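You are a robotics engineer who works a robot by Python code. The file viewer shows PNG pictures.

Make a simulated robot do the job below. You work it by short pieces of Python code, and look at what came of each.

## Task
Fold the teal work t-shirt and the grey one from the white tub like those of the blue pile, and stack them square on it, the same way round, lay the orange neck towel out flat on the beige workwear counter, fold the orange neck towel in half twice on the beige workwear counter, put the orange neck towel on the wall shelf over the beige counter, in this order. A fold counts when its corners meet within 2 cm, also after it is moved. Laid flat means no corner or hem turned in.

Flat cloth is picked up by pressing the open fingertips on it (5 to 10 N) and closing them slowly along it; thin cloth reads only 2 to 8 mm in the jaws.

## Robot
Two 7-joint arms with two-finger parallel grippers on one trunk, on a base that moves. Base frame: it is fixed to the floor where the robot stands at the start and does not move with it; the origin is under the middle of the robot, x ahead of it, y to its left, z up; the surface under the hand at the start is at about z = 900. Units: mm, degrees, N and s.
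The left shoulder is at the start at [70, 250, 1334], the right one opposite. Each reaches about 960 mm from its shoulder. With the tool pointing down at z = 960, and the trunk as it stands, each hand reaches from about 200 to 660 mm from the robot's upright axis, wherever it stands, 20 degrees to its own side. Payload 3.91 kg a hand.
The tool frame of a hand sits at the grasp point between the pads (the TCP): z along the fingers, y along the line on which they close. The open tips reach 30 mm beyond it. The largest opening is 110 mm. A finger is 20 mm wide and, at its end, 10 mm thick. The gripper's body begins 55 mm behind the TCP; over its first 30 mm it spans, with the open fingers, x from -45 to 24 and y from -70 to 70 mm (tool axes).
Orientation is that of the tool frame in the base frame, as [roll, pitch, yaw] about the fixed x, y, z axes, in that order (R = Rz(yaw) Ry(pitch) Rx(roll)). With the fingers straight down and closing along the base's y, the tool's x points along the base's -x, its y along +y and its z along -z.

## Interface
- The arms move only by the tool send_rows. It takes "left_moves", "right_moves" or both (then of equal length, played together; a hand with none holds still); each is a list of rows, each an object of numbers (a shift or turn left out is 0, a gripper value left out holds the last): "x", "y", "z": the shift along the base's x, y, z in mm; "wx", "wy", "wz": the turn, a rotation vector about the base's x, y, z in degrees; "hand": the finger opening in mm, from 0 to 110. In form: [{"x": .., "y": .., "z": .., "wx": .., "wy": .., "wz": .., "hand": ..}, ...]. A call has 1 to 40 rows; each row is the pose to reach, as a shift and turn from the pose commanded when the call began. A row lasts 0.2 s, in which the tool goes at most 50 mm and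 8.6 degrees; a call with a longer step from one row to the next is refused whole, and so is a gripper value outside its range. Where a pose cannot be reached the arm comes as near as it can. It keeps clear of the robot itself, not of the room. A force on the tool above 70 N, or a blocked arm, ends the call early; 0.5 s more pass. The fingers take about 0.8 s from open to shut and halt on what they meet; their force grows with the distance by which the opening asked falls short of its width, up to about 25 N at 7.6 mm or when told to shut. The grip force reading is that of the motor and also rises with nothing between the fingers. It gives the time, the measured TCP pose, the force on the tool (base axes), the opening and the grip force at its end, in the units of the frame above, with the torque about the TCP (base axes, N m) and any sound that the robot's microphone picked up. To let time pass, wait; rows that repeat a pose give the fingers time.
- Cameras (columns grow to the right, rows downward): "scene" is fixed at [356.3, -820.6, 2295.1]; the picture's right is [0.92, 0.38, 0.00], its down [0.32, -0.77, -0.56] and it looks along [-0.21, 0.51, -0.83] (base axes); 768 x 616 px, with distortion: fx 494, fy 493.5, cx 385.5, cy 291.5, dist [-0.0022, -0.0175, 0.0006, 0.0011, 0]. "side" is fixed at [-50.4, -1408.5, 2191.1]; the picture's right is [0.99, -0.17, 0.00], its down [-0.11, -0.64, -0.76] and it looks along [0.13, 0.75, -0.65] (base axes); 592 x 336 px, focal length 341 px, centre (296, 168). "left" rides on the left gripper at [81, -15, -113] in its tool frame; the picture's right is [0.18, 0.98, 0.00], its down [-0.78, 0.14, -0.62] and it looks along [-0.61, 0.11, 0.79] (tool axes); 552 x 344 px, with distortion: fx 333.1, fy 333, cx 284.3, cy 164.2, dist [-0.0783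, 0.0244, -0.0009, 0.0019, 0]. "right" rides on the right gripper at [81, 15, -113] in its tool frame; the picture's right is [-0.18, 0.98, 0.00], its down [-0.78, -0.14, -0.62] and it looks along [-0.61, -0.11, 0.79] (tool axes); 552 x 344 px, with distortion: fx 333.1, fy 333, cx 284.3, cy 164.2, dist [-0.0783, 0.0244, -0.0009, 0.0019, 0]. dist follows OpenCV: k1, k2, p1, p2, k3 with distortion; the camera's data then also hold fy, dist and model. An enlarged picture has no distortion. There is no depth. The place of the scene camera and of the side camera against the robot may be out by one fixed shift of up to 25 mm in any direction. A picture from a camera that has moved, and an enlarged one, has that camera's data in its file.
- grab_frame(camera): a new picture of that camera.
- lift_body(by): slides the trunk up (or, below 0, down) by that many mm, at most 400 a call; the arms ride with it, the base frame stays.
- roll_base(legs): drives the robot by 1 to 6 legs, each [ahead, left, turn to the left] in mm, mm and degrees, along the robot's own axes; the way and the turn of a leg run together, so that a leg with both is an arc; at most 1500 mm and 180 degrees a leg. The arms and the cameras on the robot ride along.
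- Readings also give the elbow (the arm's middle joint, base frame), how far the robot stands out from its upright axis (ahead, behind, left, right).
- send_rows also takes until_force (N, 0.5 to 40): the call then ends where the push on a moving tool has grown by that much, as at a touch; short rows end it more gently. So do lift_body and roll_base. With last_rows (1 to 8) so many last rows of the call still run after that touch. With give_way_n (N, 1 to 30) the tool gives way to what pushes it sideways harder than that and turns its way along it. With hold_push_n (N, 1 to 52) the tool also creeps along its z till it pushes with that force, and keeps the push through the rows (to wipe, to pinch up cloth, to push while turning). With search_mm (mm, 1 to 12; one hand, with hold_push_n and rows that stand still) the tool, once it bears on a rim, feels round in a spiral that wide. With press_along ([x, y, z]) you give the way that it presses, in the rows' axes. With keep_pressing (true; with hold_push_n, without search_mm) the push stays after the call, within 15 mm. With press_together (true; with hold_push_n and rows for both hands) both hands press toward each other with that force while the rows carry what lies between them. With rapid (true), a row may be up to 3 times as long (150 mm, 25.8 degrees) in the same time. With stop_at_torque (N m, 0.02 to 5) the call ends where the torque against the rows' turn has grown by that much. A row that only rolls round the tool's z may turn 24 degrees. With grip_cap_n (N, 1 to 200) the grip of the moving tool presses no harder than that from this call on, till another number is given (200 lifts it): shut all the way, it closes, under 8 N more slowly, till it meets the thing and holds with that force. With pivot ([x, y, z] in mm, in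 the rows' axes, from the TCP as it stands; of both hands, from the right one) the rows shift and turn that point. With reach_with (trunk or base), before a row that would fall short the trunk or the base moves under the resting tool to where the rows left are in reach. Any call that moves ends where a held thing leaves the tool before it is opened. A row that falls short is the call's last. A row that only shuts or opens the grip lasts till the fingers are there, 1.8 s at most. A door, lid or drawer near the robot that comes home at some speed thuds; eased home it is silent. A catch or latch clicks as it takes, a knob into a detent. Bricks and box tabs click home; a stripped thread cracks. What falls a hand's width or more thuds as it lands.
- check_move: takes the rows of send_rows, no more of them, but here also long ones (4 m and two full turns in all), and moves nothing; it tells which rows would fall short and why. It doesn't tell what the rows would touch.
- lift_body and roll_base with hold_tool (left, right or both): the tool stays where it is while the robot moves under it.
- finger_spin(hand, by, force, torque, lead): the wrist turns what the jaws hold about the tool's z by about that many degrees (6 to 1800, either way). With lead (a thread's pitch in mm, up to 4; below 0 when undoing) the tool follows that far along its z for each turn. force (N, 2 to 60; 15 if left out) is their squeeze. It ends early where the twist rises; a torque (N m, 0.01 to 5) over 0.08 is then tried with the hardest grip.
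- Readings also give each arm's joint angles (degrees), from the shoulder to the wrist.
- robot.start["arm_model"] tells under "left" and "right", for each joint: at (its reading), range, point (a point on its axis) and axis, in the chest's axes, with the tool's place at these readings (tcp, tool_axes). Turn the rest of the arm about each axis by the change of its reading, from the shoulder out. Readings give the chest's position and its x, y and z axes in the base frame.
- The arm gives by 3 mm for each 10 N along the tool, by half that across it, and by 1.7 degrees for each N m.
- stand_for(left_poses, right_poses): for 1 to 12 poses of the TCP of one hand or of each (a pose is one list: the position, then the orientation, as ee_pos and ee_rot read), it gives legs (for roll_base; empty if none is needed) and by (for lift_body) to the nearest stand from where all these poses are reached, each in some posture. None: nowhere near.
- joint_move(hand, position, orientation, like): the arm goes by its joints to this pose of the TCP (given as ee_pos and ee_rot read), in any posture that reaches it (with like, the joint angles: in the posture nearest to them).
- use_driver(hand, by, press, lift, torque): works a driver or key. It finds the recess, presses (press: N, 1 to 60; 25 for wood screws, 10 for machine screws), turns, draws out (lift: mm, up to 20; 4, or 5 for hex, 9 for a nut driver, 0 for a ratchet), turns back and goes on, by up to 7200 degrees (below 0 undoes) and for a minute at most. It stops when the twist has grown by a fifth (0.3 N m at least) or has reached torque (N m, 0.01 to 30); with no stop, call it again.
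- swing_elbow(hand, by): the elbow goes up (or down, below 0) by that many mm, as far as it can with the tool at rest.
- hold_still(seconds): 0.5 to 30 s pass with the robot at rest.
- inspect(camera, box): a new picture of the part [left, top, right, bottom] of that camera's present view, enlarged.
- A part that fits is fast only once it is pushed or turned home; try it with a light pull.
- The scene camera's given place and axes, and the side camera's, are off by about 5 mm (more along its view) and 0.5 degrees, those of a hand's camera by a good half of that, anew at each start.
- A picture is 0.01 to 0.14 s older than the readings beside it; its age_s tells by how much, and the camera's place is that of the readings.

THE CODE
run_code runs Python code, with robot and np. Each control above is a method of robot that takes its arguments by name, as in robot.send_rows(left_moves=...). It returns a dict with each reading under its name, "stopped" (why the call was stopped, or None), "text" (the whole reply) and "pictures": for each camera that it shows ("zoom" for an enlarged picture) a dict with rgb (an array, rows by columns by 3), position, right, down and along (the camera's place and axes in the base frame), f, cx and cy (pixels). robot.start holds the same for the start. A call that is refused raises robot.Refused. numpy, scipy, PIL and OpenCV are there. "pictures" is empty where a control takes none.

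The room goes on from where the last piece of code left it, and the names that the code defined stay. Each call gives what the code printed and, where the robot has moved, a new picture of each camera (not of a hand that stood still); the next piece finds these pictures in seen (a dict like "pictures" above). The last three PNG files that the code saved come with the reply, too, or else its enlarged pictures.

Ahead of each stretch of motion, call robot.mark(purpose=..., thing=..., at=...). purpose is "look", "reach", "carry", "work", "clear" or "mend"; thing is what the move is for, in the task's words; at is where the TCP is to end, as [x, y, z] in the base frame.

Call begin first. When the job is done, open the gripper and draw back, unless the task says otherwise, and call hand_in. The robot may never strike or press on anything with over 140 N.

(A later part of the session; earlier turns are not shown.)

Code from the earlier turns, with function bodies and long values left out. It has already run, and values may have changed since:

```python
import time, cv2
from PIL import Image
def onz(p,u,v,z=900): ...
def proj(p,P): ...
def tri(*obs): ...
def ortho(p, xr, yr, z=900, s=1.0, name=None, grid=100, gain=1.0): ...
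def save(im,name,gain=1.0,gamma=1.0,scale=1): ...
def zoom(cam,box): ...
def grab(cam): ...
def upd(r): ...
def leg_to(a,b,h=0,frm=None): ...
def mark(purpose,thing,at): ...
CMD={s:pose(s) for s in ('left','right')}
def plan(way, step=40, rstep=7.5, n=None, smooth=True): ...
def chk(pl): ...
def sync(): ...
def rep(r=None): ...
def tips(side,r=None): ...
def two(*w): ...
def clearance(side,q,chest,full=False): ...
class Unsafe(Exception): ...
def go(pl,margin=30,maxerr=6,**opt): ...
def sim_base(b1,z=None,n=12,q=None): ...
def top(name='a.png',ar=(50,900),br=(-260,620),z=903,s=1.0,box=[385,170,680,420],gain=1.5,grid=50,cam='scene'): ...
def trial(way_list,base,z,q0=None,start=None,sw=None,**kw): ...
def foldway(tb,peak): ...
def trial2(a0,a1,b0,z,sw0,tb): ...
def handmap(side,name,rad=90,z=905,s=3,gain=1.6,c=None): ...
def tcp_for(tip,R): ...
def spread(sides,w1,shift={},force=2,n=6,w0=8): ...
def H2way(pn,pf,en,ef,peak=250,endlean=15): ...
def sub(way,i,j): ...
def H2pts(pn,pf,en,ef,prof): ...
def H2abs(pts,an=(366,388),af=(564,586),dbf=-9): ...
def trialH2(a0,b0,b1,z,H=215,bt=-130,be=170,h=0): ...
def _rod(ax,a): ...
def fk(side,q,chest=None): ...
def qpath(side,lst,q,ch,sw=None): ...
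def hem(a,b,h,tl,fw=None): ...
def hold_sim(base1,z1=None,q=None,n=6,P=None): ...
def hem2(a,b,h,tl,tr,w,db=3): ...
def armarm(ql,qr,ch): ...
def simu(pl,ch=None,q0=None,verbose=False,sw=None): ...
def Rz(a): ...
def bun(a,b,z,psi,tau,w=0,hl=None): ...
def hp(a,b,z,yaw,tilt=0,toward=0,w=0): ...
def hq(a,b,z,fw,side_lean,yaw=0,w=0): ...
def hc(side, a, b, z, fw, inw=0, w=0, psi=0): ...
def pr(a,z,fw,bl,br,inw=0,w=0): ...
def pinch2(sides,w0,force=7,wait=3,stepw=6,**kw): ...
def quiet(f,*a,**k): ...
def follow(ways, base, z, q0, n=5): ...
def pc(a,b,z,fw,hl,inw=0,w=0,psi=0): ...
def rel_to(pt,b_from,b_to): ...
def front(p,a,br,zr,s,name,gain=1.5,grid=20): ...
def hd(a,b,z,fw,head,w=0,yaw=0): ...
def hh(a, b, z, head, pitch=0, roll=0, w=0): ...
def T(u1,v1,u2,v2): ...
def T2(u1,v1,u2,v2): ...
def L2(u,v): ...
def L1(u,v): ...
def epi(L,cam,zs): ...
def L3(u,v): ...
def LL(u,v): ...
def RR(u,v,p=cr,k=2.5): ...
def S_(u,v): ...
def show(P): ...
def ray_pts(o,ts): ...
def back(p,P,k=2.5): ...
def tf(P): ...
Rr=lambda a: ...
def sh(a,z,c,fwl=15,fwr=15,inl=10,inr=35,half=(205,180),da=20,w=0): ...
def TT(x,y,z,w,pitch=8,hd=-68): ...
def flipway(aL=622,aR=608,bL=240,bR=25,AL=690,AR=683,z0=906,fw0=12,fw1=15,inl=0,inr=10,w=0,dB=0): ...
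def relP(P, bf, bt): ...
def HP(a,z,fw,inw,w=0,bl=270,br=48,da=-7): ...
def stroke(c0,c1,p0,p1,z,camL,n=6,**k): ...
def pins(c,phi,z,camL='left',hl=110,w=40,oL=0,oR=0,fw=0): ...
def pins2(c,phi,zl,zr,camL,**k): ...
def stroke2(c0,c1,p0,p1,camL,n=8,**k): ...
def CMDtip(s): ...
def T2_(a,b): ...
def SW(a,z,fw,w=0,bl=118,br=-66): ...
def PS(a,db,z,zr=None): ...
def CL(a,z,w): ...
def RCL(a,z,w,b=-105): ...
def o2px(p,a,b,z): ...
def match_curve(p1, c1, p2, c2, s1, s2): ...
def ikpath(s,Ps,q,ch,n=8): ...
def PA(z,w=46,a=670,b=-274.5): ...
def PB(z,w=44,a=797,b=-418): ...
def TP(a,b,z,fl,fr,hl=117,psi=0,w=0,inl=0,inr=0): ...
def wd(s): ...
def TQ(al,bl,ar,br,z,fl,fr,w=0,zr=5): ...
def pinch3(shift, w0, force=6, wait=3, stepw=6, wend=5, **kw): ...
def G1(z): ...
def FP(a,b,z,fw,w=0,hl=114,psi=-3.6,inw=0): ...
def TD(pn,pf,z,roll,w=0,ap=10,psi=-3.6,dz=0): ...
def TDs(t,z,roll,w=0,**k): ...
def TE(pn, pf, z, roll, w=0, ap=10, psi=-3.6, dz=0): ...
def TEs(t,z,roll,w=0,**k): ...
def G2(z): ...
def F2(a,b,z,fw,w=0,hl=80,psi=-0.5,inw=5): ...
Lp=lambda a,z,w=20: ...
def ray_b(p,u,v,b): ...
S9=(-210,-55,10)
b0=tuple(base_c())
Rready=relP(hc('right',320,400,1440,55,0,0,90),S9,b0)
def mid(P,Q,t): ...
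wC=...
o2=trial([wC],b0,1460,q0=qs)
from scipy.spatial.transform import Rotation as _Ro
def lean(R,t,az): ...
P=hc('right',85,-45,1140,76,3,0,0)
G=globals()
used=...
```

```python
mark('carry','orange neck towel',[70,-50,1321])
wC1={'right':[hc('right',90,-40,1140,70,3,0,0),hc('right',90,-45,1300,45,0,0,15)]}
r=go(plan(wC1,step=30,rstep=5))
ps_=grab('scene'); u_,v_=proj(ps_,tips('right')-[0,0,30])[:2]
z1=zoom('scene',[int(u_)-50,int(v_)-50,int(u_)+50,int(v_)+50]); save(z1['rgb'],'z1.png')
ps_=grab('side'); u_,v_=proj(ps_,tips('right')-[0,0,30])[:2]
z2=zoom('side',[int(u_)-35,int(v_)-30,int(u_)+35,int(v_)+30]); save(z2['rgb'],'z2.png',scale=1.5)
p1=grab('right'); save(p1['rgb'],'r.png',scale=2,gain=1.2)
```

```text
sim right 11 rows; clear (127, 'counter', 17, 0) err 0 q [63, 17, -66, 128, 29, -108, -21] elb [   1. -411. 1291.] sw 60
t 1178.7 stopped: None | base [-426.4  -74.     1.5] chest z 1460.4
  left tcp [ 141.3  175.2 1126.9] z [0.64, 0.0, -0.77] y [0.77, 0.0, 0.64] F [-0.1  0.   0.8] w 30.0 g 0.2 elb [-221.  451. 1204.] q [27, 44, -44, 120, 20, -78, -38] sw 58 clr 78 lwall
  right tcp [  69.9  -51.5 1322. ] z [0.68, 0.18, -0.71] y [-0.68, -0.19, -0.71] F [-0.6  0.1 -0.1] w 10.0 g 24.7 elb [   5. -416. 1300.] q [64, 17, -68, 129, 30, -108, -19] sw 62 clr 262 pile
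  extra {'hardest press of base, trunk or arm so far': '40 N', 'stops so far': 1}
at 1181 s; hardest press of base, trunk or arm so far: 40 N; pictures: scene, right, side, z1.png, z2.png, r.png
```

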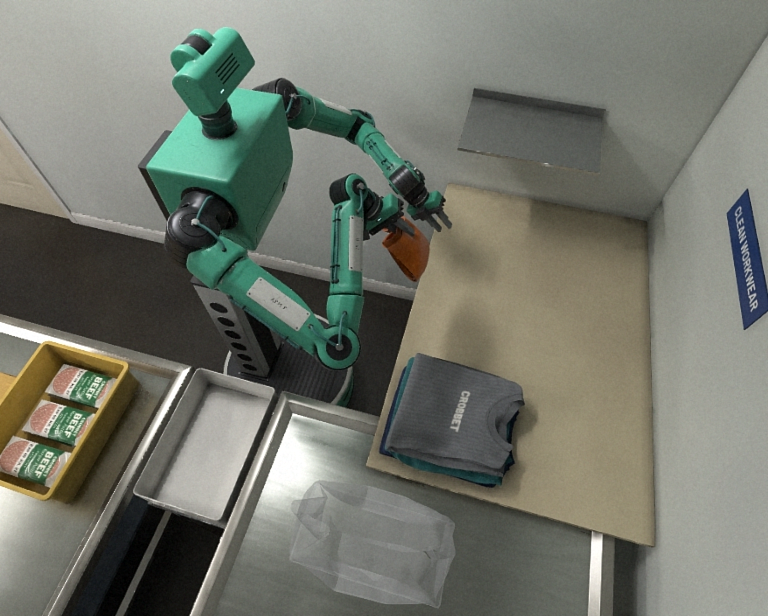

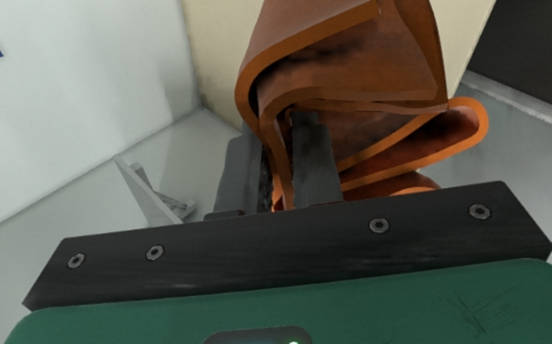

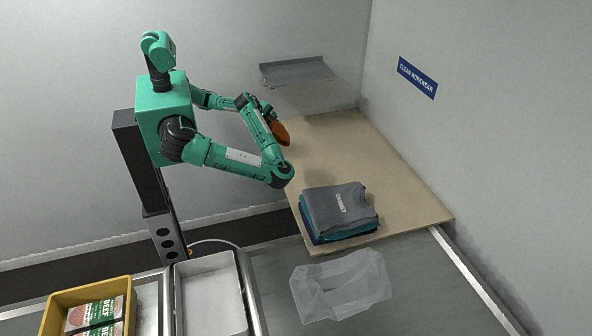

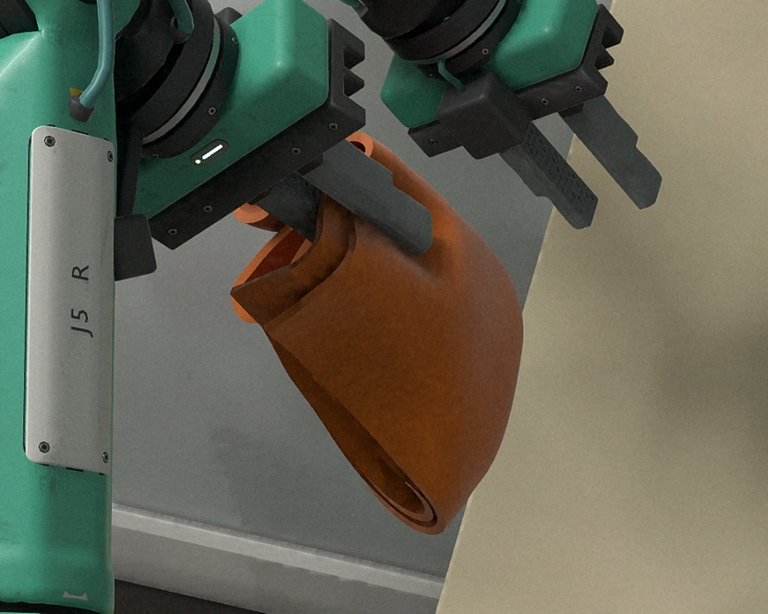

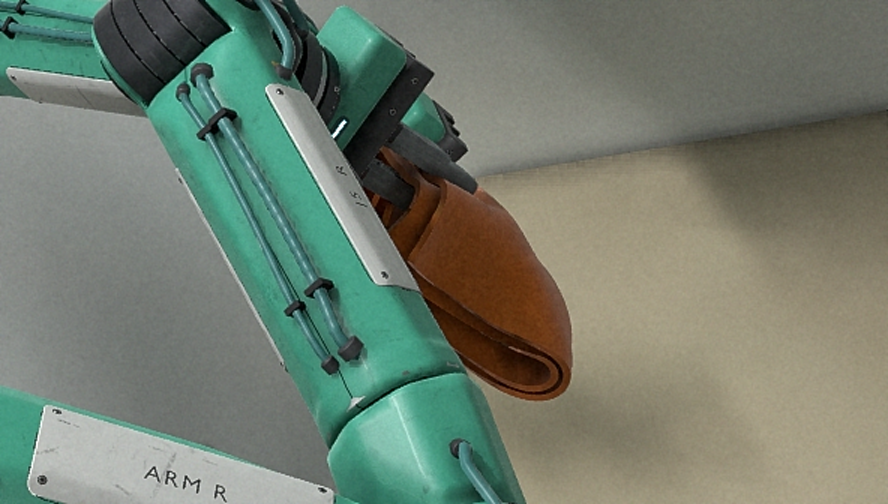

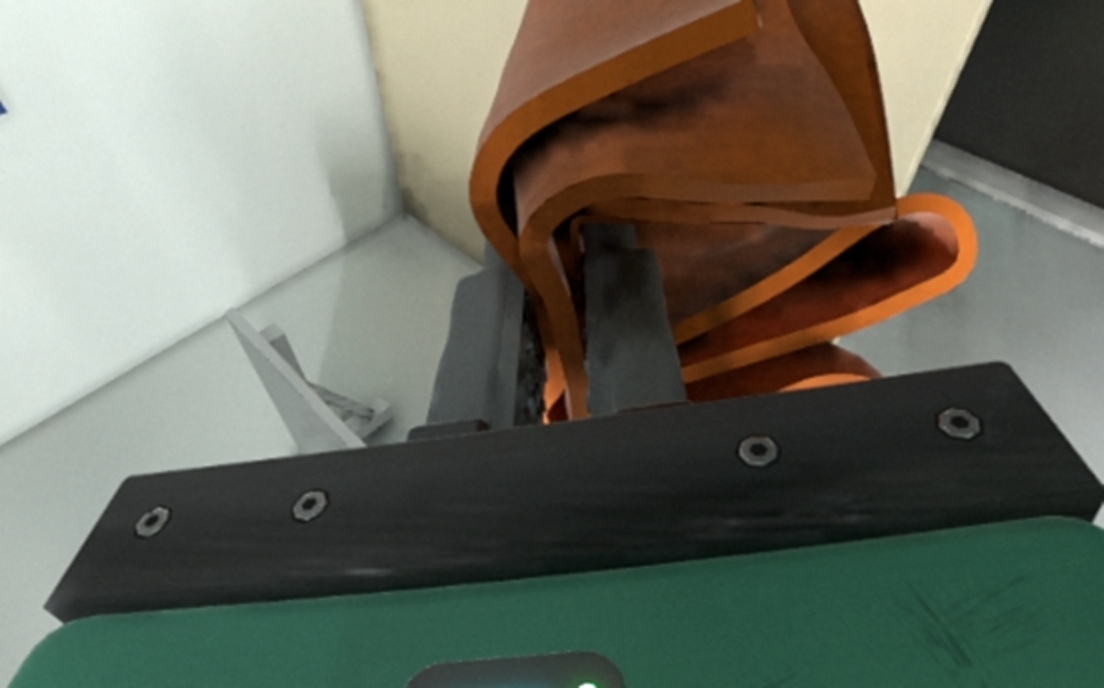

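```python
Pt=tips('right'); Rt=CMD['right'][1] if isinstance(CMD['right'],tuple) else None
Rt=hc('right',90,-45,1300,45,0,0,15)[1]
def intool(X): return np.round(Rt.T@(np.array(X)-Pt),0)
for name,obs in [('right fold end',((z1,440,531),(z2,548/1.5,399/1.5))),('top corner',((z1,268,333),(z2,412/1.5,265/1.5),(p1,757/2,20/2))),('inner corner',((z1,232,291),(p1,870/2,190/2))),('bottom corner',((z1,245,320),(p1,893/2,215/2))),('left loop',((z1,240,215),(p1,975/2,240/2))),('ridge fold',((z1,520,330),(z2,570/1.5,320/1.5)))]:
    X,e=tri(*obs); print(name,np.round(X),np.round(e,1),'tool',intool(X))
pl_=grab('left'); save(pl_['rgb'],'l.png',scale=1.5)
```

```text
right fold end [ 138.  -96. 1195.] [0.5 0.5] tool [61. 51. 98.]
top corner [  61. -108. 1309.] [2.3 2.1 0.8] tool [ 53.  26. -37.]
inner corner [  37.  -95. 1312.] [1.5 1.5] tool [ 34.  37. -53.]
bottom corner [  37.  -74. 1276.] [3.5 3.5] tool [ 13.  59. -24.]
left loop [  29.  -92. 1334.] [18.3 18.3] tool [ 29.  27. -74.]
ridge fold [ 150.    7. 1195.] [21.2 21.2] tool [-35.  24. 125.]
at 1181 s; hardest press of base, trunk or arm so far: 40 N; pictures: l.png
```

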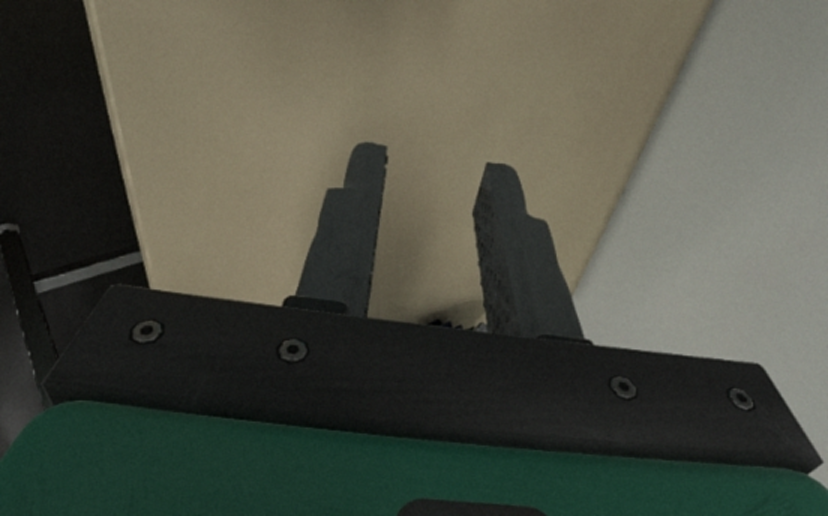

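```python
import time as _t
NU,NV,HH=9,14,16.3
def sheet0():
    s_=np.arange(NU)*HH-42; t_=np.arange(NV)*HH-4.5*HH
    S_,T_=np.meshgrid(s_,t_,indexing='ij')
    return np.stack([S_,T_,0*S_],-1)   # x forward from tips, y left, z up
X0s=sheet0()
def Rtool(fw,roll=0,yaw=0):
    return (_Ro.from_euler('z',yaw,degrees=True)*_Ro.from_euler('y',90-fw,degrees=True)*_Ro.from_euler('x',roll,degrees=True)).as_matrix()
def csim(X,paths,T,c,K,mu,floor=True,dt=5e-4,V=None,snaps=(),rel=None,KL=4):
    # X: (B,NU,NV,3); paths: list of (n,6) [x,y,z,fw,roll,yaw]
    X=X.astype(np.float32).copy(); B=len(X); V=np.zeros_like(X) if V is None else V
    n=int(T/dt); Bk=(np.array(c,np.float32)**3*9810/HH**4).reshape(B,1,1,1)
    wv=np.ones((B,NU,1,1),np.float32); wv[:,-1,0,0]=K; wu=np.ones((1,1,NV,1),np.float32); wu[0,0,-1]=KL
    mu=np.array(mu,np.float32).reshape(B,1,1); ks=6e5; out={}
    C0=X0s[:3,4:6].reshape(-1,3); NK=60
    key=np.zeros((NK+1,B,3,2,3),np.float32)
    for b_,pth in enumerate(paths):
        pth=np.array(pth,float)
        for k in range(NK+1):
            u=k/NK*(len(pth)-1); i=min(int(u),len(pth)-2); f=u-i; p=pth[i]*(1-f)+pth[i+1]*f
            key[k,b_]=(C0@Rtool(*p[3:]).T+p[:3]).reshape(3,2,3)
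    prs=[((slice(None),slice(0,-1),slice(None)),(slice(None),slice(1,None),slice(None)),HH,1),((slice(None),slice(None),slice(0,-1)),(slice(None),slice(None),slice(1,None)),HH,1),((slice(None),slice(0,-1),slice(0,-1)),(slice(None),slice(1,None),slice(1,None)),HH*2**.5,.08),((slice(None),slice(1,None),slice(0,-1)),(slice(None),slice(0,-1),slice(1,None)),HH*2**.5,.08)]
    for it in range(n):
        F=np.zeros_like(X); F[...,2]=-9810
        Y=X+V*np.float32(1.5e-4)
        for A_,B_,L_,kk in prs:
            d=Y[B_]-Y[A_]; l=np.sqrt((d*d).sum(-1,keepdims=True)); f=d*(ks*kk*(1-L_/l)); F[A_]+=f; F[B_]-=f
        e=(Y[:,:-2]-2*Y[:,1:-1]+Y[:,2:])*Bk*wu; F[:,:-2]-=e; F[:,1:-1]+=2*e; F[:,2:]-=e
        e=(Y[:,:,:-2]-2*Y[:,:,1:-1]+Y[:,:,2:])*Bk*wv; F[:,:,:-2]-=e; F[:,:,1:-1]+=2*e; F[:,:,2:]-=e
        e=(Y[:,1:,1:]-Y[:,1:,:-1]-Y[:,:-1,1:]+Y[:,:-1,:-1])*Bk*2; F[:,1:,1:]-=e; F[:,:-1,:-1]-=e; F[:,1:,:-1]+=e; F[:,:-1,1:]+=e
        V=(V+F*dt)*np.float32(1-6*dt)
        if floor:
            dv=np.maximum(0,-(X[...,2]/dt+V[...,2])); V[...,2]+=dv
            sp=np.sqrt(V[...,0]**2+V[...,1]**2)+1e-6; sc=np.maximum(0,1-mu*dv/sp); V[...,0]*=sc; V[...,1]*=sc
        if rel is None or it<rel*n:
            u=(it+1)/n*NK; i=min(int(u),NK-1); f=u-i; tgt=key[i]*(1-f)+key[i+1]*f
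            V[:,:3,4:6]=(tgt-X[:,:3,4:6])/dt
        X+=V*dt
        for s_ in snaps:
            if it==int(s_*n)-1: out[s_]=X.copy()
    return X,out
cs=[(c_,K_) for c_ in (14,18,22) for K_ in (4,15,40)]
B_=len(cs); X=np.repeat((X0s+[0,0,1])[None],B_,0)
t0=_t.time()
pth=[[0,0,1,90,0,0],[0,0,70,90,0,0],[0,0,140,90,0,0],[0,0,200,70,0,0],[0,0,200,45,0,0],[0,0,200,45,0,0]]
Xh,_o=csim(X,[pth]*B_,2.5,[c_ for c_,_ in cs],[k_ for _,k_ in cs],[0.6]*B_)
print(_t.time()-t0)
Rr=Rtool(45)
for (c_,K_),x in zip(cs,Xh):
    f_=lambda p:(lambda q:np.round([-q[1],-q[2],q[0]]))(Rr.T@(p-[0,0,200]))
    print(c_,K_,'Rfold',f_(x[-1,0]),'Rcorner',f_(x[0,0]),'Lcorner',f_(x[0,-1]),'Lfold',f_(x[-1,-1]),'ridge',f_(x[-1,5]))
```

```text
1.414144515991211
14 4 Rfold [23. 78. 80.] Rcorner [ 16.  65. -39.] Lcorner [-44. 118.   1.] Lfold [ -2. 125.  99.] ridge [-7. 13. 89.]
14 15 Rfold [35. 75. 79.] Rcorner [ 11.  65. -40.] Lcorner [-44. 118.   1.] Lfold [ -7. 126.  98.] ridge [-7. 15. 88.]
14 40 Rfold [50. 72. 74.] Rcorner [  3.  65. -40.] Lcorner [ 30. 123. -13.] Lfold [-40. 123.  96.] ridge [-2. 18. 88.]
18 4 Rfold [31. 74. 83.] Rcorner [  7.  65. -43.] Lcorner [ 37. 119. -10.] Lfold [-29. 122. 101.] ridge [-5.  9. 89.]
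18 15 Rfold [49. 69. 79.] Rcorner [ -1.  64. -40.] Lcorner [ 44. 112.   1.] Lfold [-42. 123.  96.] ridge [-4. 14. 89.]
18 40 Rfold [65. 58. 77.] Rcorner [  2.  65. -38.] Lcorner [ 44. 108.   9.] Lfold [-57. 125.  89.] ridge [-3. 20. 88.]
22 4 Rfold [40. 69. 84.] Rcorner [ 13.  64. -43.] Lcorner [ 30. 122. -13.] Lfold [-33. 121. 101.] ridge [-6.  9. 89.]
22 15 Rfold [59. 58. 81.] Rcorner [ 11.  65. -40.] Lcorner [ 34. 118.  -6.] Lfold [-49. 123.  94.] ridge [-5. 15. 89.]
22 40 Rfold [74. 41. 79.] Rcorner [ 17.  64. -37.] Lcorner [ 32. 117.   0.] Lfold [-67. 123.  85.] ridge [-2. 21. 88.]
at 1181 s; hardest press of base, trunk or arm so far: 40 N; pictures: none, as the robot has not moved
```

```python
import matplotlib
matplotlib.use('Agg')
import matplotlib.pyplot as plt
```

```text
Traceback (most recent call last):
  File "code437", line 1, in <module>
    import matplotlib
ModuleNotFoundError: No module named 'matplotlib'
at 1181 s; hardest press of base, trunk or arm so far: 40 N; pictures: none, as the robot has not moved
```

```python
def drawX(Xs,labels,name,cols=6,sc=0.8):
    n=len(Xs); rws=(n+cols-1)//cols; Wc,Hc=260,330
    im=np.full((rws*Hc,cols*Wc,3),255,np.uint8)
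    for k,(x,lb) in enumerate(zip(Xs,labels)):
        ox,oy=(k%cols)*Wc,(k//cols)*Hc; c0=x[1,4:6].mean(0)
        P1=np.stack([ox+150-(x[...,1]-c0[1])*sc,oy+150-(x[...,0]-c0[0])*sc],-1).astype(np.int32)
        P2=np.stack([ox+150-(x[...,1]-c0[1])*sc,oy+320-x[...,2]*sc],-1).astype(np.int32)
        for P_ in (P1,P2):
            for i in range(NU): cv2.polylines(im,[P_[i]],False,(255,0,0) if i==0 else ((0,0,255) if i==NU-1 else (150,150,150)),1)
            for j in range(NV): cv2.polylines(im,[P_[:,j].copy()],False,(0,150,0) if j in(0,NV-1) else (190,190,190),1)
        cv2.putText(im,lb,(ox+3,oy+14),0,0.45,(0,0,0),1)
    Image.fromarray(im).save(name)
def hang(c_,K_):
    X=(X0s+[0,0,1])[None]
    return csim(X,[pth],2.5,[c_],[K_],[0.6])[0][0]
HANG={k:hang(*k) for k in [(22,15),(18,30)]}
def runp(P,mus=(0.4,0.8),ks=((22,15),),T=5.0,snaps=()):
    L=[(n,k,m) for k in ks for m in mus for n in P]
    X=np.array([HANG[k] for n,k,m in L])
    Xf,o=csim(X,[P[n] for n,k,m in L],T,[k[0] for n,k,m in L],[k[1] for n,k,m in L],[m for n,k,m in L],snaps=snaps)
    return L,Xf,o
S0=[0,0,200,45,0,0]
def lin(p,q,n): return [list(np.array(p,float)*(1-t)+np.array(q,float)*t) for t in np.linspace(0,1,n+1)[1:]]
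def mk(start,end,n=6): return [S0,start]+lin(start,end,n)+[end]
PP={'down':mk([0,0,160,52,0,0],[0,0,12,52,0,0]),'back70':mk([0,0,160,52,0,0],[-70,0,12,52,0,0]),'back140':mk([0,0,160,52,0,0],[-140,0,12,52,0,0]),
 'right80':mk([0,0,160,52,0,0],[-60,-80,12,52,0,0]),'lean20':mk([0,0,150,20,0,0],[-100,0,12,45,0,0]),'lean0':mk([0,0,150,0,0,0],[-110,0,12,35,0,0])}
L_,Xf,_o=runp(PP)
drawX(Xf,[f'{n} mu{m}' for n,k,m in L_],'sim.png')
```

```text
at 1181 s; hardest press of base, trunk or arm so far: 40 N; pictures: sim.png
```

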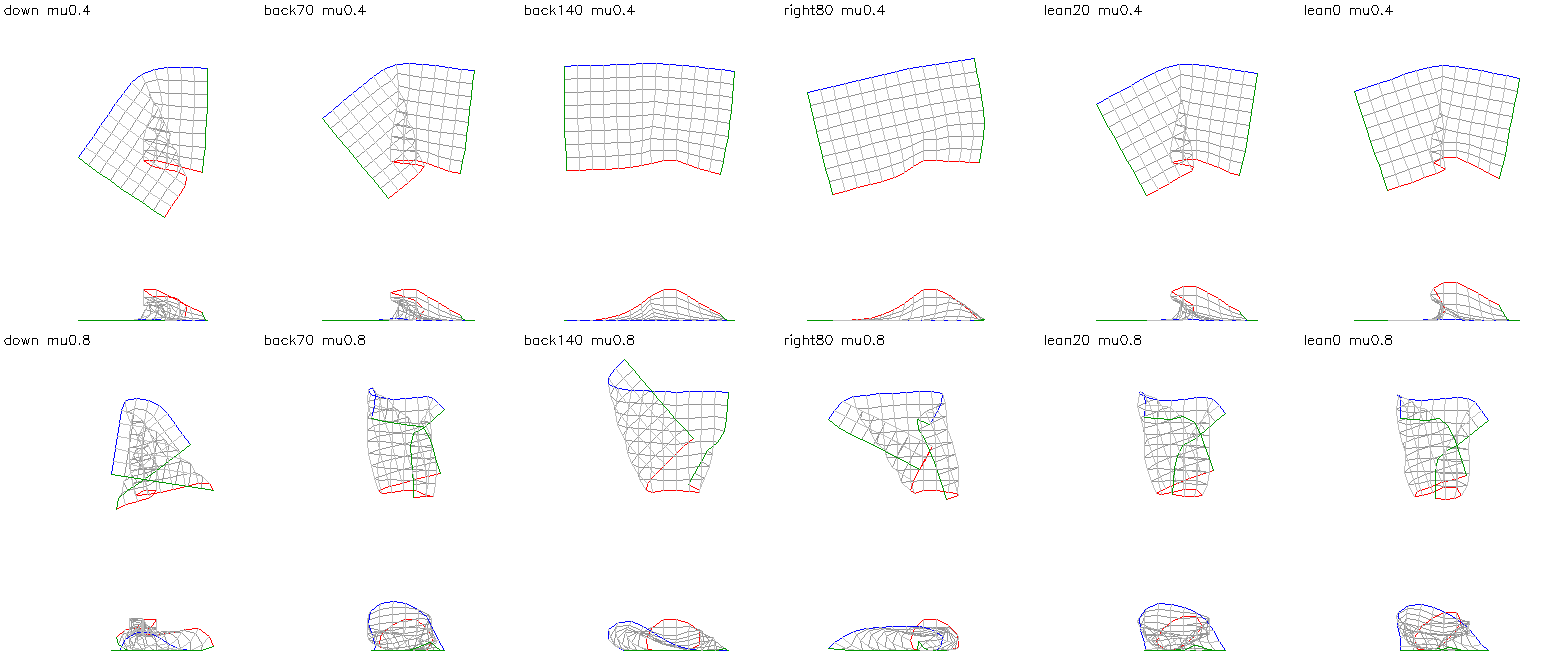

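```python
def mkr(fw,r0,r1,dy,z1=18,dx=0,z0=165,fwe=None):
    fwe=fw if fwe is None else fwe
    st=[0,0,z0,fw,-r0,0]; e1=[-dx,-dy,z1,fw,-r1,0]; e2=[-dx,-dy-3,14,fwe,0,0]
    return [S0,[0,0,190,(45+fw)/2,-r0/2,0],st,st]+lin(st,e1,5)+lin(e1,e2,3)+[e2]
PP={'f85 r80 d130':mkr(85,80,65,130),'f85 r60 d130':mkr(85,60,55,130),'f85 r60 d180':mkr(85,60,55,180),'f70 r70 d150':mkr(70,70,60,150),'f55 r60 d150':mkr(55,60,55,150),'f85 r40 d150':mkr(85,40,40,150)}
t0=_t.time()
L_,Xf,_o=runp(PP,mus=(0.35,0.6,0.9),T=6.5,snaps=(0.25,0.67))
print(_t.time()-t0)
drawX(Xf,[f'{n} mu{m}' for n,k,m in L_],'sim.png')
drawX(list(_o[0.25][:6])+list(_o[0.67][6:12]),[f'{n} mu{m}' for n,k,m in L_][:12],'sim2.png')
```

```text
5.091674566268921
at 1181 s; hardest press of base, trunk or arm so far: 40 N; pictures: sim.png, sim2.png
```

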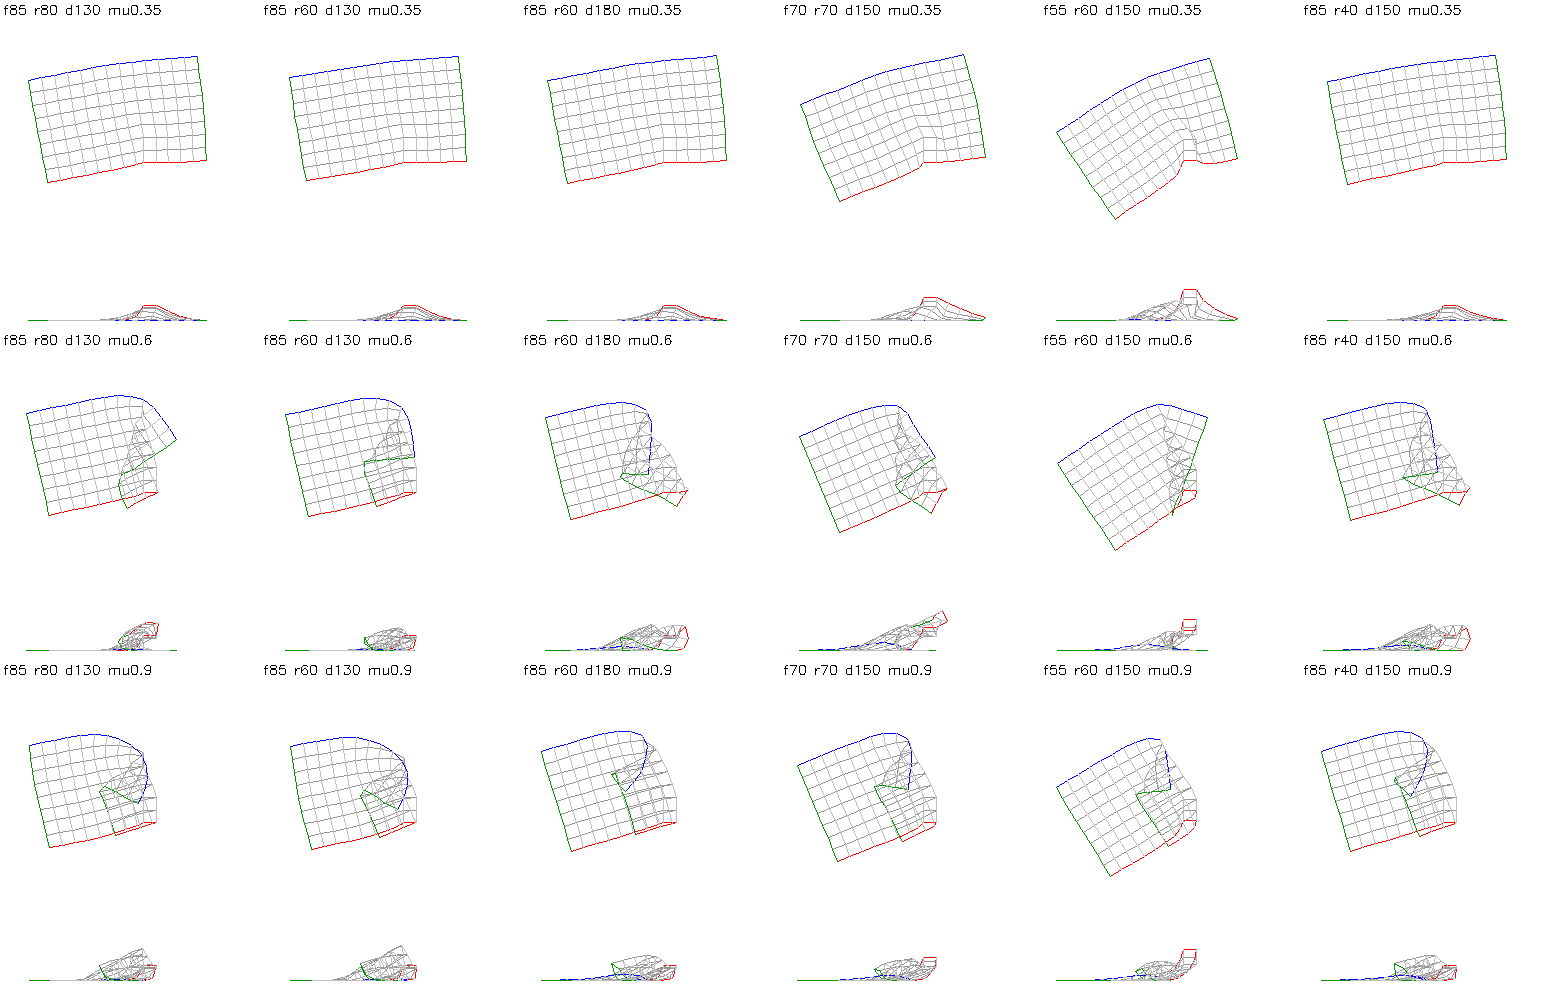

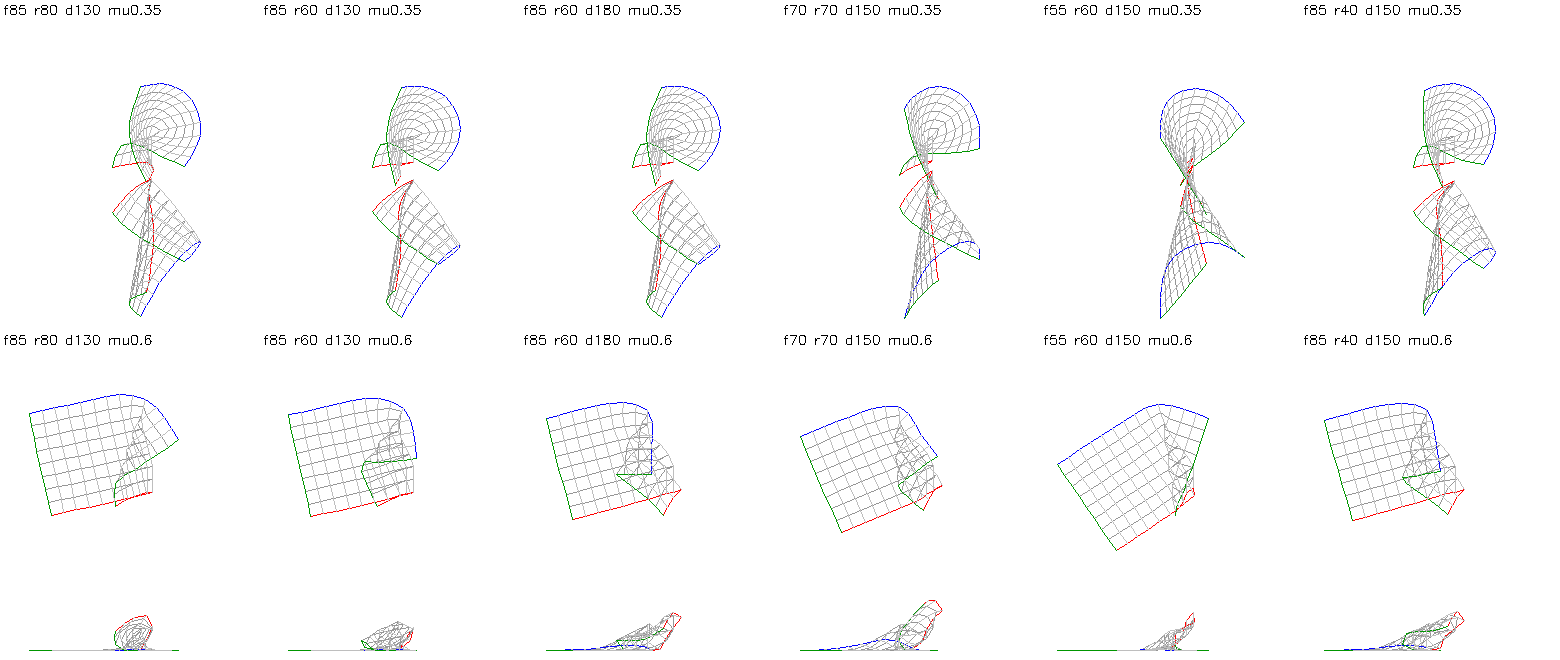

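```python
def csim(X,paths,T,c,K,mu,floor=True,dt=5e-4,V=None,snaps=(),rel=None,KL=4,ye=None,sg=None):
    # shelf where sg*y < sg*ye  (per batch); ye=None: endless
    X=X.astype(np.float32).copy(); B=len(X); V=np.zeros_like(X) if V is None else V
    n=int(T/dt); Bk=(np.array(c,np.float32)**3*9810/HH**4).reshape(B,1,1,1)
    wv=np.ones((B,NU,1,1),np.float32); wv[:,-1,0,0]=K; wu=np.ones((1,1,NV,1),np.float32); wu[0,0,-1]=KL
    mu=np.array(mu,np.float32).reshape(B,1,1); ks=6e5; out={}
    C0=X0s[:3,4:6].reshape(-1,3); NK=96
    key=np.zeros((NK+1,B,3,2,3),np.float32)
    for b_,pth_ in enumerate(paths):
        pth_=np.array(pth_,float); uu=np.linspace(0,len(pth_)-1,NK+1)
        pp=np.stack([np.interp(uu,np.arange(len(pth_)),pth_[:,k]) for k in range(6)],1)
        Rm=_Ro.from_euler('ZYX',np.stack([pp[:,5],90-pp[:,3],pp[:,4]],1),degrees=True).as_matrix()
        key[:,b_]=(np.einsum('kij,nj->kni',Rm,C0)+pp[:,None,:3]).reshape(NK+1,3,2,3)
    sl=slice(None)
    prs=[((sl,slice(0,-1),sl),(sl,slice(1,None),sl),HH,1),((sl,sl,slice(0,-1)),(sl,sl,slice(1,None)),HH,1),((sl,slice(0,-1),slice(0,-1)),(sl,slice(1,None),slice(1,None)),HH*2**.5,.15),((sl,slice(1,None),slice(0,-1)),(sl,slice(0,-1),slice(1,None)),HH*2**.5,.15)]
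    if ye is not None:
        ye_=np.array(ye,np.float32).reshape(B,1,1); sg_=np.array(sg,np.float32).reshape(B,1,1); rr=14.
    for it in range(n):
        F=np.zeros_like(X); F[...,2]=-9810
        Y=X+V*np.float32(1.5e-4)
        for A_,B_,L_,kk in prs:
            d=Y[B_]-Y[A_]; l=np.sqrt((d*d).sum(-1,keepdims=True)); f=d*(ks*kk*(1-L_/l)); F[A_]+=f; F[B_]-=f
        e=(Y[:,:-2]-2*Y[:,1:-1]+Y[:,2:])*Bk*wu; F[:,:-2]-=e; F[:,1:-1]+=2*e; F[:,2:]-=e
        e=(Y[:,:,:-2]-2*Y[:,:,1:-1]+Y[:,:,2:])*Bk*wv; F[:,:,:-2]-=e; F[:,:,1:-1]+=2*e; F[:,:,2:]-=e
        e=(Y[:,1:,1:]-Y[:,1:,:-1]-Y[:,:-1,1:]+Y[:,:-1,:-1])*Bk*2; F[:,1:,1:]-=e; F[:,:-1,:-1]-=e; F[:,1:,:-1]+=e; F[:,:-1,1:]+=e
        V=(V+F*dt)*np.float32(1-6*dt)
        if floor and ye is None:
            dv=np.maximum(0,-(X[...,2]/dt+V[...,2])); V[...,2]+=dv
            sp=np.sqrt(V[...,0]**2+V[...,1]**2)+1e-6; sc=np.maximum(0,1-mu*dv/sp); V[...,0]*=sc; V[...,1]*=sc
        elif floor:
            dy=np.maximum(0,sg_*(X[...,1]-ye_)+rr); dz=X[...,2]+rr; l=np.sqrt(dy*dy+dz*dz)+1e-6
            N=np.stack([0*dy,sg_*dy/l,dz/l],-1); vn=(V*N).sum(-1); dv=np.maximum(0,-((l-rr)/dt+vn))
            Vt=V-vn[...,None]*N; sp=np.sqrt((Vt*Vt).sum(-1))+1e-6
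            V=Vt*np.maximum(0,1-mu*dv/sp)[...,None]+(vn+dv)[...,None]*N
        if rel is None or it<rel*n:
            u=(it+1)/n*NK; i=min(int(u),NK-1); f=u-i; tgt=key[i]*(1-f)+key[i+1]*f
            V[:,:3,4:6]=(tgt-X[:,:3,4:6])/dt
        X+=V*dt
        for s_ in snaps:
            if it==int(s_*n)-1: out[s_]=X.copy()
    return X,out
HANG={k:hang(*k) for k in [(22,15),(18,30)]}
def flat(x):
    d1=np.linalg.norm(x[0,0]-x[0,-1]); d2=np.linalg.norm(x[-1,0]-x[-1,-1])
    return min(d1,d2)
PP={}
for fw_ in (35,52,75):
  for dx in (120,260):
    for dy in (-40,0,40,80):
        PP[f'f{fw_} x{dx} y{dy}']=mk([0,0,155,fw_,0,0],[-dx,-dy,12,max(fw_,52),0,0])
t0=_t.time()
MUS=(0.35,0.5,0.65,0.8)
L_,Xf,_o=runp(PP,mus=MUS,T=4.5)
print(_t.time()-t0)
sc_={ (n,m):flat(x) for (n,k,m),x in zip(L_,Xf)}
for n in PP: print(n,[int(sc_[n,m]) for m in MUS])
```

```text
14.480303764343262
f35 x120 y-40 [112, 42, 56, 54]
f35 x120 y0 [149, 86, 66, 50]
f35 x120 y40 [192, 175, 90, 54]
f35 x120 y80 [190, 192, 115, 55]
f35 x260 y-40 [193, 81, 83, 86]
f35 x260 y0 [195, 195, 98, 101]
f35 x260 y40 [196, 196, 121, 120]
f35 x260 y80 [198, 198, 142, 98]
f52 x120 y-40 [142, 55, 55, 57]
f52 x120 y0 [195, 74, 72, 51]
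f52 x120 y40 [192, 190, 65, 66]
f52 x120 y80 [191, 192, 72, 70]
f52 x260 y-40 [194, 74, 78, 80]
f52 x260 y0 [195, 88, 92, 95]
f52 x260 y40 [197, 108, 113, 118]
f52 x260 y80 [198, 141, 140, 134]
f75 x120 y-40 [203, 84, 82, 77]
f75 x120 y0 [203, 99, 72, 70]
f75 x120 y40 [204, 119, 70, 70]
f75 x120 y80 [204, 144, 80, 78]
f75 x260 y-40 [72, 77, 80, 83]
f75 x260 y0 [86, 90, 93, 96]
f75 x260 y40 [203, 108, 111, 113]
f75 x260 y80 [142, 137, 135, 83]
at 1181 s; hardest press of base, trunk or arm so far: 40 N; pictures: none, as the robot has not moved
```

```python
def runE(P,mus,k=(22,15),T=6.0,snaps=()):
    L=[(n,m) for m in mus for n in P]
    X=np.array([HANG[k] for n,m in L])
    Xf,o=csim(X,[P[n][0] for n,m in L],T,[k[0]]*len(L),[k[1]]*len(L),[m for n,m in L],snaps=snaps,ye=[P[n][1] for n,m in L],sg=[P[n][2] for n,m in L])
    return L,Xf,o
def score(x):  # flatness: min of edge spans and diagonals relative
    return min(np.linalg.norm(x[0,0]-x[0,-1]),np.linalg.norm(x[-1,0]-x[-1,-1]))
PP={}
for fw_ in (50,85):
  for ye in (-15,15):
    for dy in (20,50,80):
      for dx in (0,70):
        st=[0,0,150,fw_,0,0]; e1=[-dx,dy,16,fw_,0,0]; e2=[-dx,ye-165,14,fw_,0,0]
        PP[f'D2 f{fw_} ye{ye} dy{dy} dx{dx}']=([S0,st]+lin(st,e1,5)+lin(e1,e2,5)+[e2],ye,1)
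t0=_t.time(); MUS=(0.4,0.6,0.8)
L_,Xf,_o=runE(PP,MUS,snaps=(0.5,))
print(_t.time()-t0)
sc_={k:score(x) for k,x in zip(L_,Xf)}
for n in PP: print(n,[int(sc_[n,m]) for m in MUS])
```

```text
19.917142391204834
D2 f50 ye-15 dy20 dx0 [181, 63, 63]
D2 f50 ye-15 dy20 dx70 [155, 146, 79]
D2 f50 ye-15 dy50 dx0 [78, 64, 88]
D2 f50 ye-15 dy50 dx70 [78, 70, 67]
D2 f50 ye-15 dy80 dx0 [78, 64, 88]
D2 f50 ye-15 dy80 dx70 [78, 64, 88]
D2 f50 ye15 dy20 dx0 [181, 179, 111]
D2 f50 ye15 dy20 dx70 [181, 163, 107]
D2 f50 ye15 dy50 dx0 [181, 83, 63]
D2 f50 ye15 dy50 dx70 [155, 146, 74]
D2 f50 ye15 dy80 dx0 [78, 75, 66]
D2 f50 ye15 dy80 dx70 [78, 64, 67]
D2 f85 ye-15 dy20 dx0 [112, 90, 81]
D2 f85 ye-15 dy20 dx70 [78, 76, 173]
D2 f85 ye-15 dy50 dx0 [78, 75, 85]
D2 f85 ye-15 dy50 dx70 [60, 71, 79]
D2 f85 ye-15 dy80 dx0 [60, 62, 79]
D2 f85 ye-15 dy80 dx70 [60, 62, 79]
D2 f85 ye15 dy20 dx0 [203, 200, 74]
D2 f85 ye15 dy20 dx70 [203, 79, 174]
D2 f85 ye15 dy50 dx0 [203, 100, 82]
D2 f85 ye15 dy50 dx70 [203, 76, 174]
D2 f85 ye15 dy80 dx0 [78, 85, 66]
D2 f85 ye15 dy80 dx70 [64, 71, 84]
at 1181 s; hardest press of base, trunk or arm so far: 40 N; pictures: none, as the robot has not moved
```

```python
PP={}
for fw_ in (50,85):
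  for zi in (115,95):
    for yin,dy in ((30,10),(50,30),(70,50),(50,10)):
      for dx in (0,70):
        ye=-60
        st=[0,0,zi+10,fw_,0,0]; m_=[0,ye-yin,zi,fw_,0,0]; e1=[-dx,ye-yin+dy,16,fw_,0,0]; e2=[-dx,ye-165,14,fw_,0,0]
        PP[f'D3 f{fw_} zi{zi} yin{yin} dy{dy} dx{dx}']=([S0,st]+lin(st,m_,3)+lin(m_,e1,4)+lin(e1,e2,4)+[e2],ye,1)
t0=_t.time(); MUS=(0.4,0.6,0.8)
L_,Xf,_o=runE(PP,MUS,snaps=(0.31,0.62))
print(_t.time()-t0)
sc_={k:score(x) for k,x in zip(L_,Xf)}
for n in PP: print(n,[int(sc_[n,m]) for m in MUS])
```

```text
26.686020851135254
D3 f50 zi115 yin30 dy10 dx0 [182, 180, 83]
D3 f50 zi115 yin30 dy10 dx70 [182, 180, 167]
D3 f50 zi115 yin50 dy30 dx0 [182, 180, 81]
D3 f50 zi115 yin50 dy30 dx70 [182, 180, 178]
D3 f50 zi115 yin70 dy50 dx0 [182, 180, 138]
D3 f50 zi115 yin70 dy50 dx70 [182, 180, 126]
D3 f50 zi115 yin50 dy10 dx0 [182, 180, 81]
D3 f50 zi115 yin50 dy10 dx70 [182, 180, 83]
D3 f50 zi95 yin30 dy10 dx0 [182, 180, 83]
D3 f50 zi95 yin30 dy10 dx70 [182, 180, 171]
D3 f50 zi95 yin50 dy30 dx0 [182, 180, 139]
D3 f50 zi95 yin50 dy30 dx70 [182, 180, 170]
D3 f50 zi95 yin70 dy50 dx0 [182, 180, 116]
D3 f50 zi95 yin70 dy50 dx70 [182, 180, 167]
D3 f50 zi95 yin50 dy10 dx0 [182, 180, 83]
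D3 f50 zi95 yin50 dy10 dx70 [182, 180, 165]
D3 f85 zi115 yin30 dy10 dx0 [203, 201, 82]
D3 f85 zi115 yin30 dy10 dx70 [117, 79, 79]
D3 f85 zi115 yin50 dy30 dx0 [203, 201, 109]
D3 f85 zi115 yin50 dy30 dx70 [203, 81, 79]
D3 f85 zi115 yin70 dy50 dx0 [203, 178, 77]
D3 f85 zi115 yin70 dy50 dx70 [203, 201, 85]
D3 f85 zi115 yin50 dy10 dx0 [203, 201, 109]
D3 f85 zi115 yin50 dy10 dx70 [203, 84, 80]
D3 f85 zi95 yin30 dy10 dx0 [203, 201, 82]
D3 f85 zi95 yin30 dy10 dx70 [203, 80, 79]
D3 f85 zi95 yin50 dy30 dx0 [203, 201, 83]
D3 f85 zi95 yin50 dy30 dx70 [203, 81, 89]
D3 f85 zi95 yin70 dy50 dx0 [203, 201, 83]
D3 f85 zi95 yin70 dy50 dx70 [203, 201, 80]
D3 f85 zi95 yin50 dy10 dx0 [203, 201, 110]
D3 f85 zi95 yin50 dy10 dx70 [203, 83, 82]
at 1181 s; hardest press of base, trunk or arm so far: 40 N; pictures: none, as the robot has not moved
```

```python
def D3(fw0,fw1,zi,yin,dy,dx,ye=-60,out=165,z1=16):
    st=[0,0,zi+10,fw0,0,0]; m_=[0,ye-yin,zi,fw0,0,0]; e1=[-dx,ye-yin+dy,z1,fw1,0,0]; e2=[-dx,ye-out,14,fw1,0,0]
    return ([S0,st]+lin(st,m_,3)+lin(m_,e1,4)+lin(e1,e2,4)+[e2],ye,1)
PP={}
for fw0,fw1 in ((50,52),(40,52),(50,70)):
  for zi in (105,):
    for yin,dy in ((40,20),(55,30)):
      for dx in (60,100):
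        PP[f'f{fw0}-{fw1} z{zi} yin{yin} dy{dy} dx{dx}']=D3(fw0,fw1,zi,yin,dy,dx)
MUS=(0.4,0.6,0.8,1.0)
res={}
for k in ((22,15),(18,30)):
    L_,Xf,_o=runE(PP,MUS,k=k,snaps=(0.08,0.31,0.41,0.48,0.55,0.62,0.77))
    res[k]=(L_,Xf,_o)
for n in PP: print(n,[[int(score(res[k][1][res[k][0].index((n,m))])) for m in MUS] for k in res])
L_,Xf,_o=res[(22,15)]
ims=[];lb=[]
for m in (0.4,0.8):
    i=L_.index(('f50-52 z105 yin55 dy30 dx60',m))
    for s_ in (0.31,0.41,0.48,0.55,0.62): ims.append(_o[s_][i]); lb.append(f'{m} {s_}')
    ims.append(Xf[i]); lb.append('end')
drawX(ims,lb,'sim.png')
```

```text
f50-52 z105 yin40 dy20 dx60 [[184, 182, 119, 184], [180, 79, 82, 82]]
f50-52 z105 yin40 dy20 dx100 [[184, 181, 121, 160], [180, 179, 116, 121]]
f50-52 z105 yin55 dy30 dx60 [[184, 182, 110, 111], [151, 81, 83, 76]]
f50-52 z105 yin55 dy30 dx100 [[184, 182, 121, 110], [180, 179, 119, 106]]
f40-52 z105 yin40 dy20 dx60 [[184, 182, 165, 123], [180, 82, 112, 112]]
f40-52 z105 yin40 dy20 dx100 [[184, 181, 123, 75], [180, 179, 121, 84]]
f40-52 z105 yin55 dy30 dx60 [[184, 182, 111, 80], [183, 81, 80, 17]]
f40-52 z105 yin55 dy30 dx100 [[184, 182, 165, 85], [180, 179, 149, 109]]
f50-70 z105 yin40 dy20 dx60 [[198, 169, 76, 81], [165, 78, 85, 75]]
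f50-70 z105 yin40 dy20 dx100 [[198, 169, 76, 76], [165, 78, 97, 107]]
f50-70 z105 yin55 dy30 dx60 [[198, 169, 76, 81], [165, 77, 83, 81]]
f50-70 z105 yin55 dy30 dx100 [[198, 169, 76, 81], [165, 78, 97, 80]]
at 1181 s; hardest press of base, trunk or arm so far: 40 N; pictures: sim.png
```

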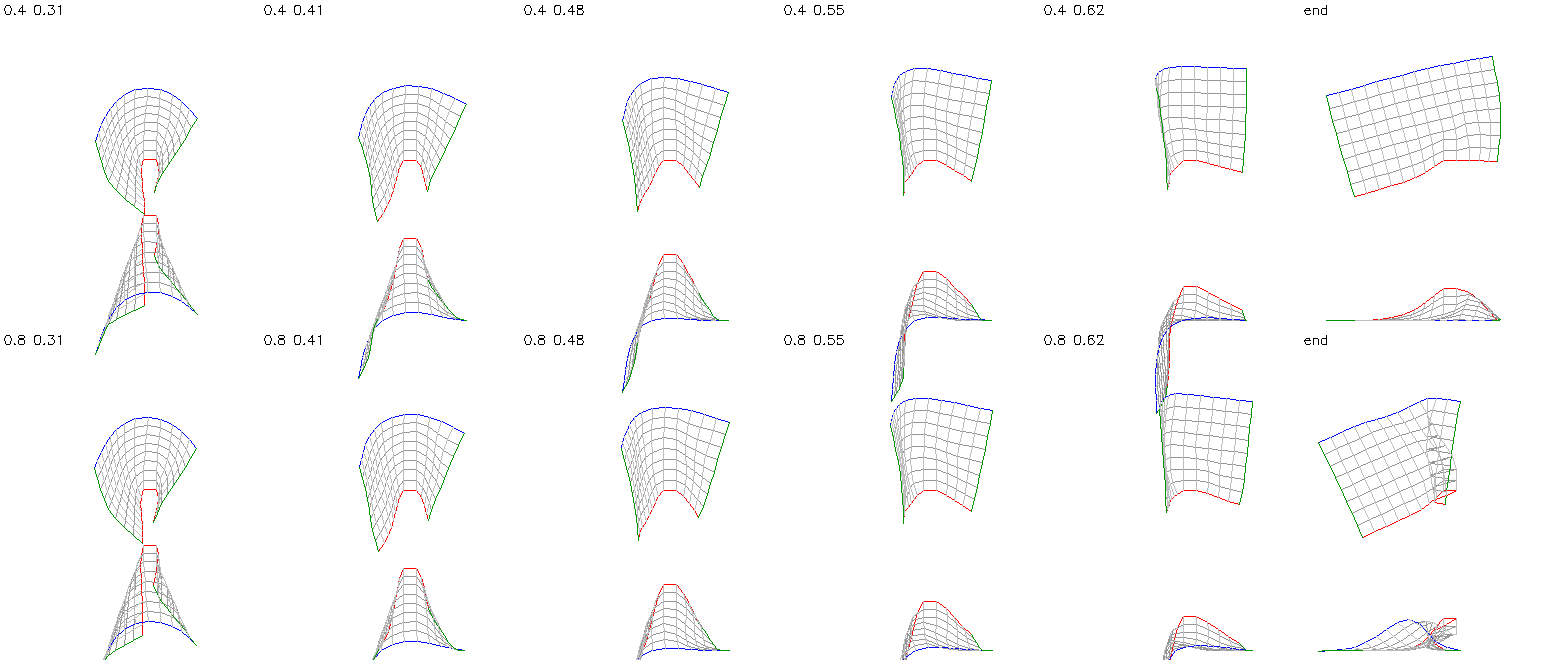

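```python
def D4(fw2,z2,roll,yaw,dxs,fw0=48,zi=105,yin=45,dy=20,dx=80,ye=-60,out=160):
    st=[0,0,zi+10,fw0,0,0]; m_=[0,ye-yin,zi,fw0,0,0]; e1=[-dx,ye-yin+dy,16,52,0,0]
    e1b=[-dx-8,ye-yin+dy,z2,fw2,roll,yaw]; e2=[-dx-8-dxs,ye-out,z2,fw2,roll,yaw]; e3=[-dx-8-dxs,ye-out,12,fw2,0,0]
    return ([S0,st]+lin(st,m_,3)+lin(m_,e1,4)+lin(e1,e1b,2)+lin(e1b,e2,4)+[e3,e3],ye,1)
PP={}
for fw2,z2 in ((52,12),(70,12),(88,14),(100,18)):
  for roll in (0,-20):
    for yaw,dxs in ((0,0),(25,0)):
        PP[f'fw{fw2} z{z2} roll{roll} yaw{yaw} dxs{dxs}']=D4(fw2,z2,roll,yaw,dxs)
MUS=(0.6,0.8,1.0)
res={}
for k in ((22,15),(18,30)):
    L_,Xf,_o=runE(PP,MUS,k=k,T=7.0,snaps=(0.5,0.62,0.75,0.87))
    res[k]=(L_,Xf,_o)
for n in PP: print(n,[[int(score(res[k][1][res[k][0].index((n,m))])) for m in MUS] for k in res])
```

```text
fw52 z12 roll0 yaw0 dxs0 [[184, 117, 111], [181, 116, 131]]
fw52 z12 roll0 yaw25 dxs0 [[172, 172, 74], [170, 123, 17]]
fw52 z12 roll-20 yaw0 dxs0 [[183, 122, 112], [181, 118, 121]]
fw52 z12 roll-20 yaw25 dxs0 [[170, 171, 64], [169, 99, 95]]
fw70 z12 roll0 yaw0 dxs0 [[197, 195, 199], [194, 103, 103]]
fw70 z12 roll0 yaw25 dxs0 [[184, 184, 49], [180, 98, 93]]
fw70 z12 roll-20 yaw0 dxs0 [[196, 194, 107], [193, 84, 92]]
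fw70 z12 roll-20 yaw25 dxs0 [[180, 180, 78], [179, 160, 67]]
fw88 z14 roll0 yaw0 dxs0 [[176, 173, 90], [168, 96, 96]]
fw88 z14 roll0 yaw25 dxs0 [[188, 179, 161], [175, 109, 87]]
fw88 z14 roll-20 yaw0 dxs0 [[204, 200, 79], [198, 82, 97]]
fw88 z14 roll-20 yaw25 dxs0 [[188, 188, 77], [187, 182, 90]]
fw100 z18 roll0 yaw0 dxs0 [[201, 199, 85], [198, 197, 172]]
fw100 z18 roll0 yaw25 dxs0 [[157, 183, 91], [152, 177, 86]]
fw100 z18 roll-20 yaw0 dxs0 [[204, 201, 81], [200, 83, 133]]
fw100 z18 roll-20 yaw25 dxs0 [[191, 189, 88], [191, 111, 77]]
at 1181 s; hardest press of base, trunk or arm so far: 40 N; pictures: none, as the robot has not moved
```

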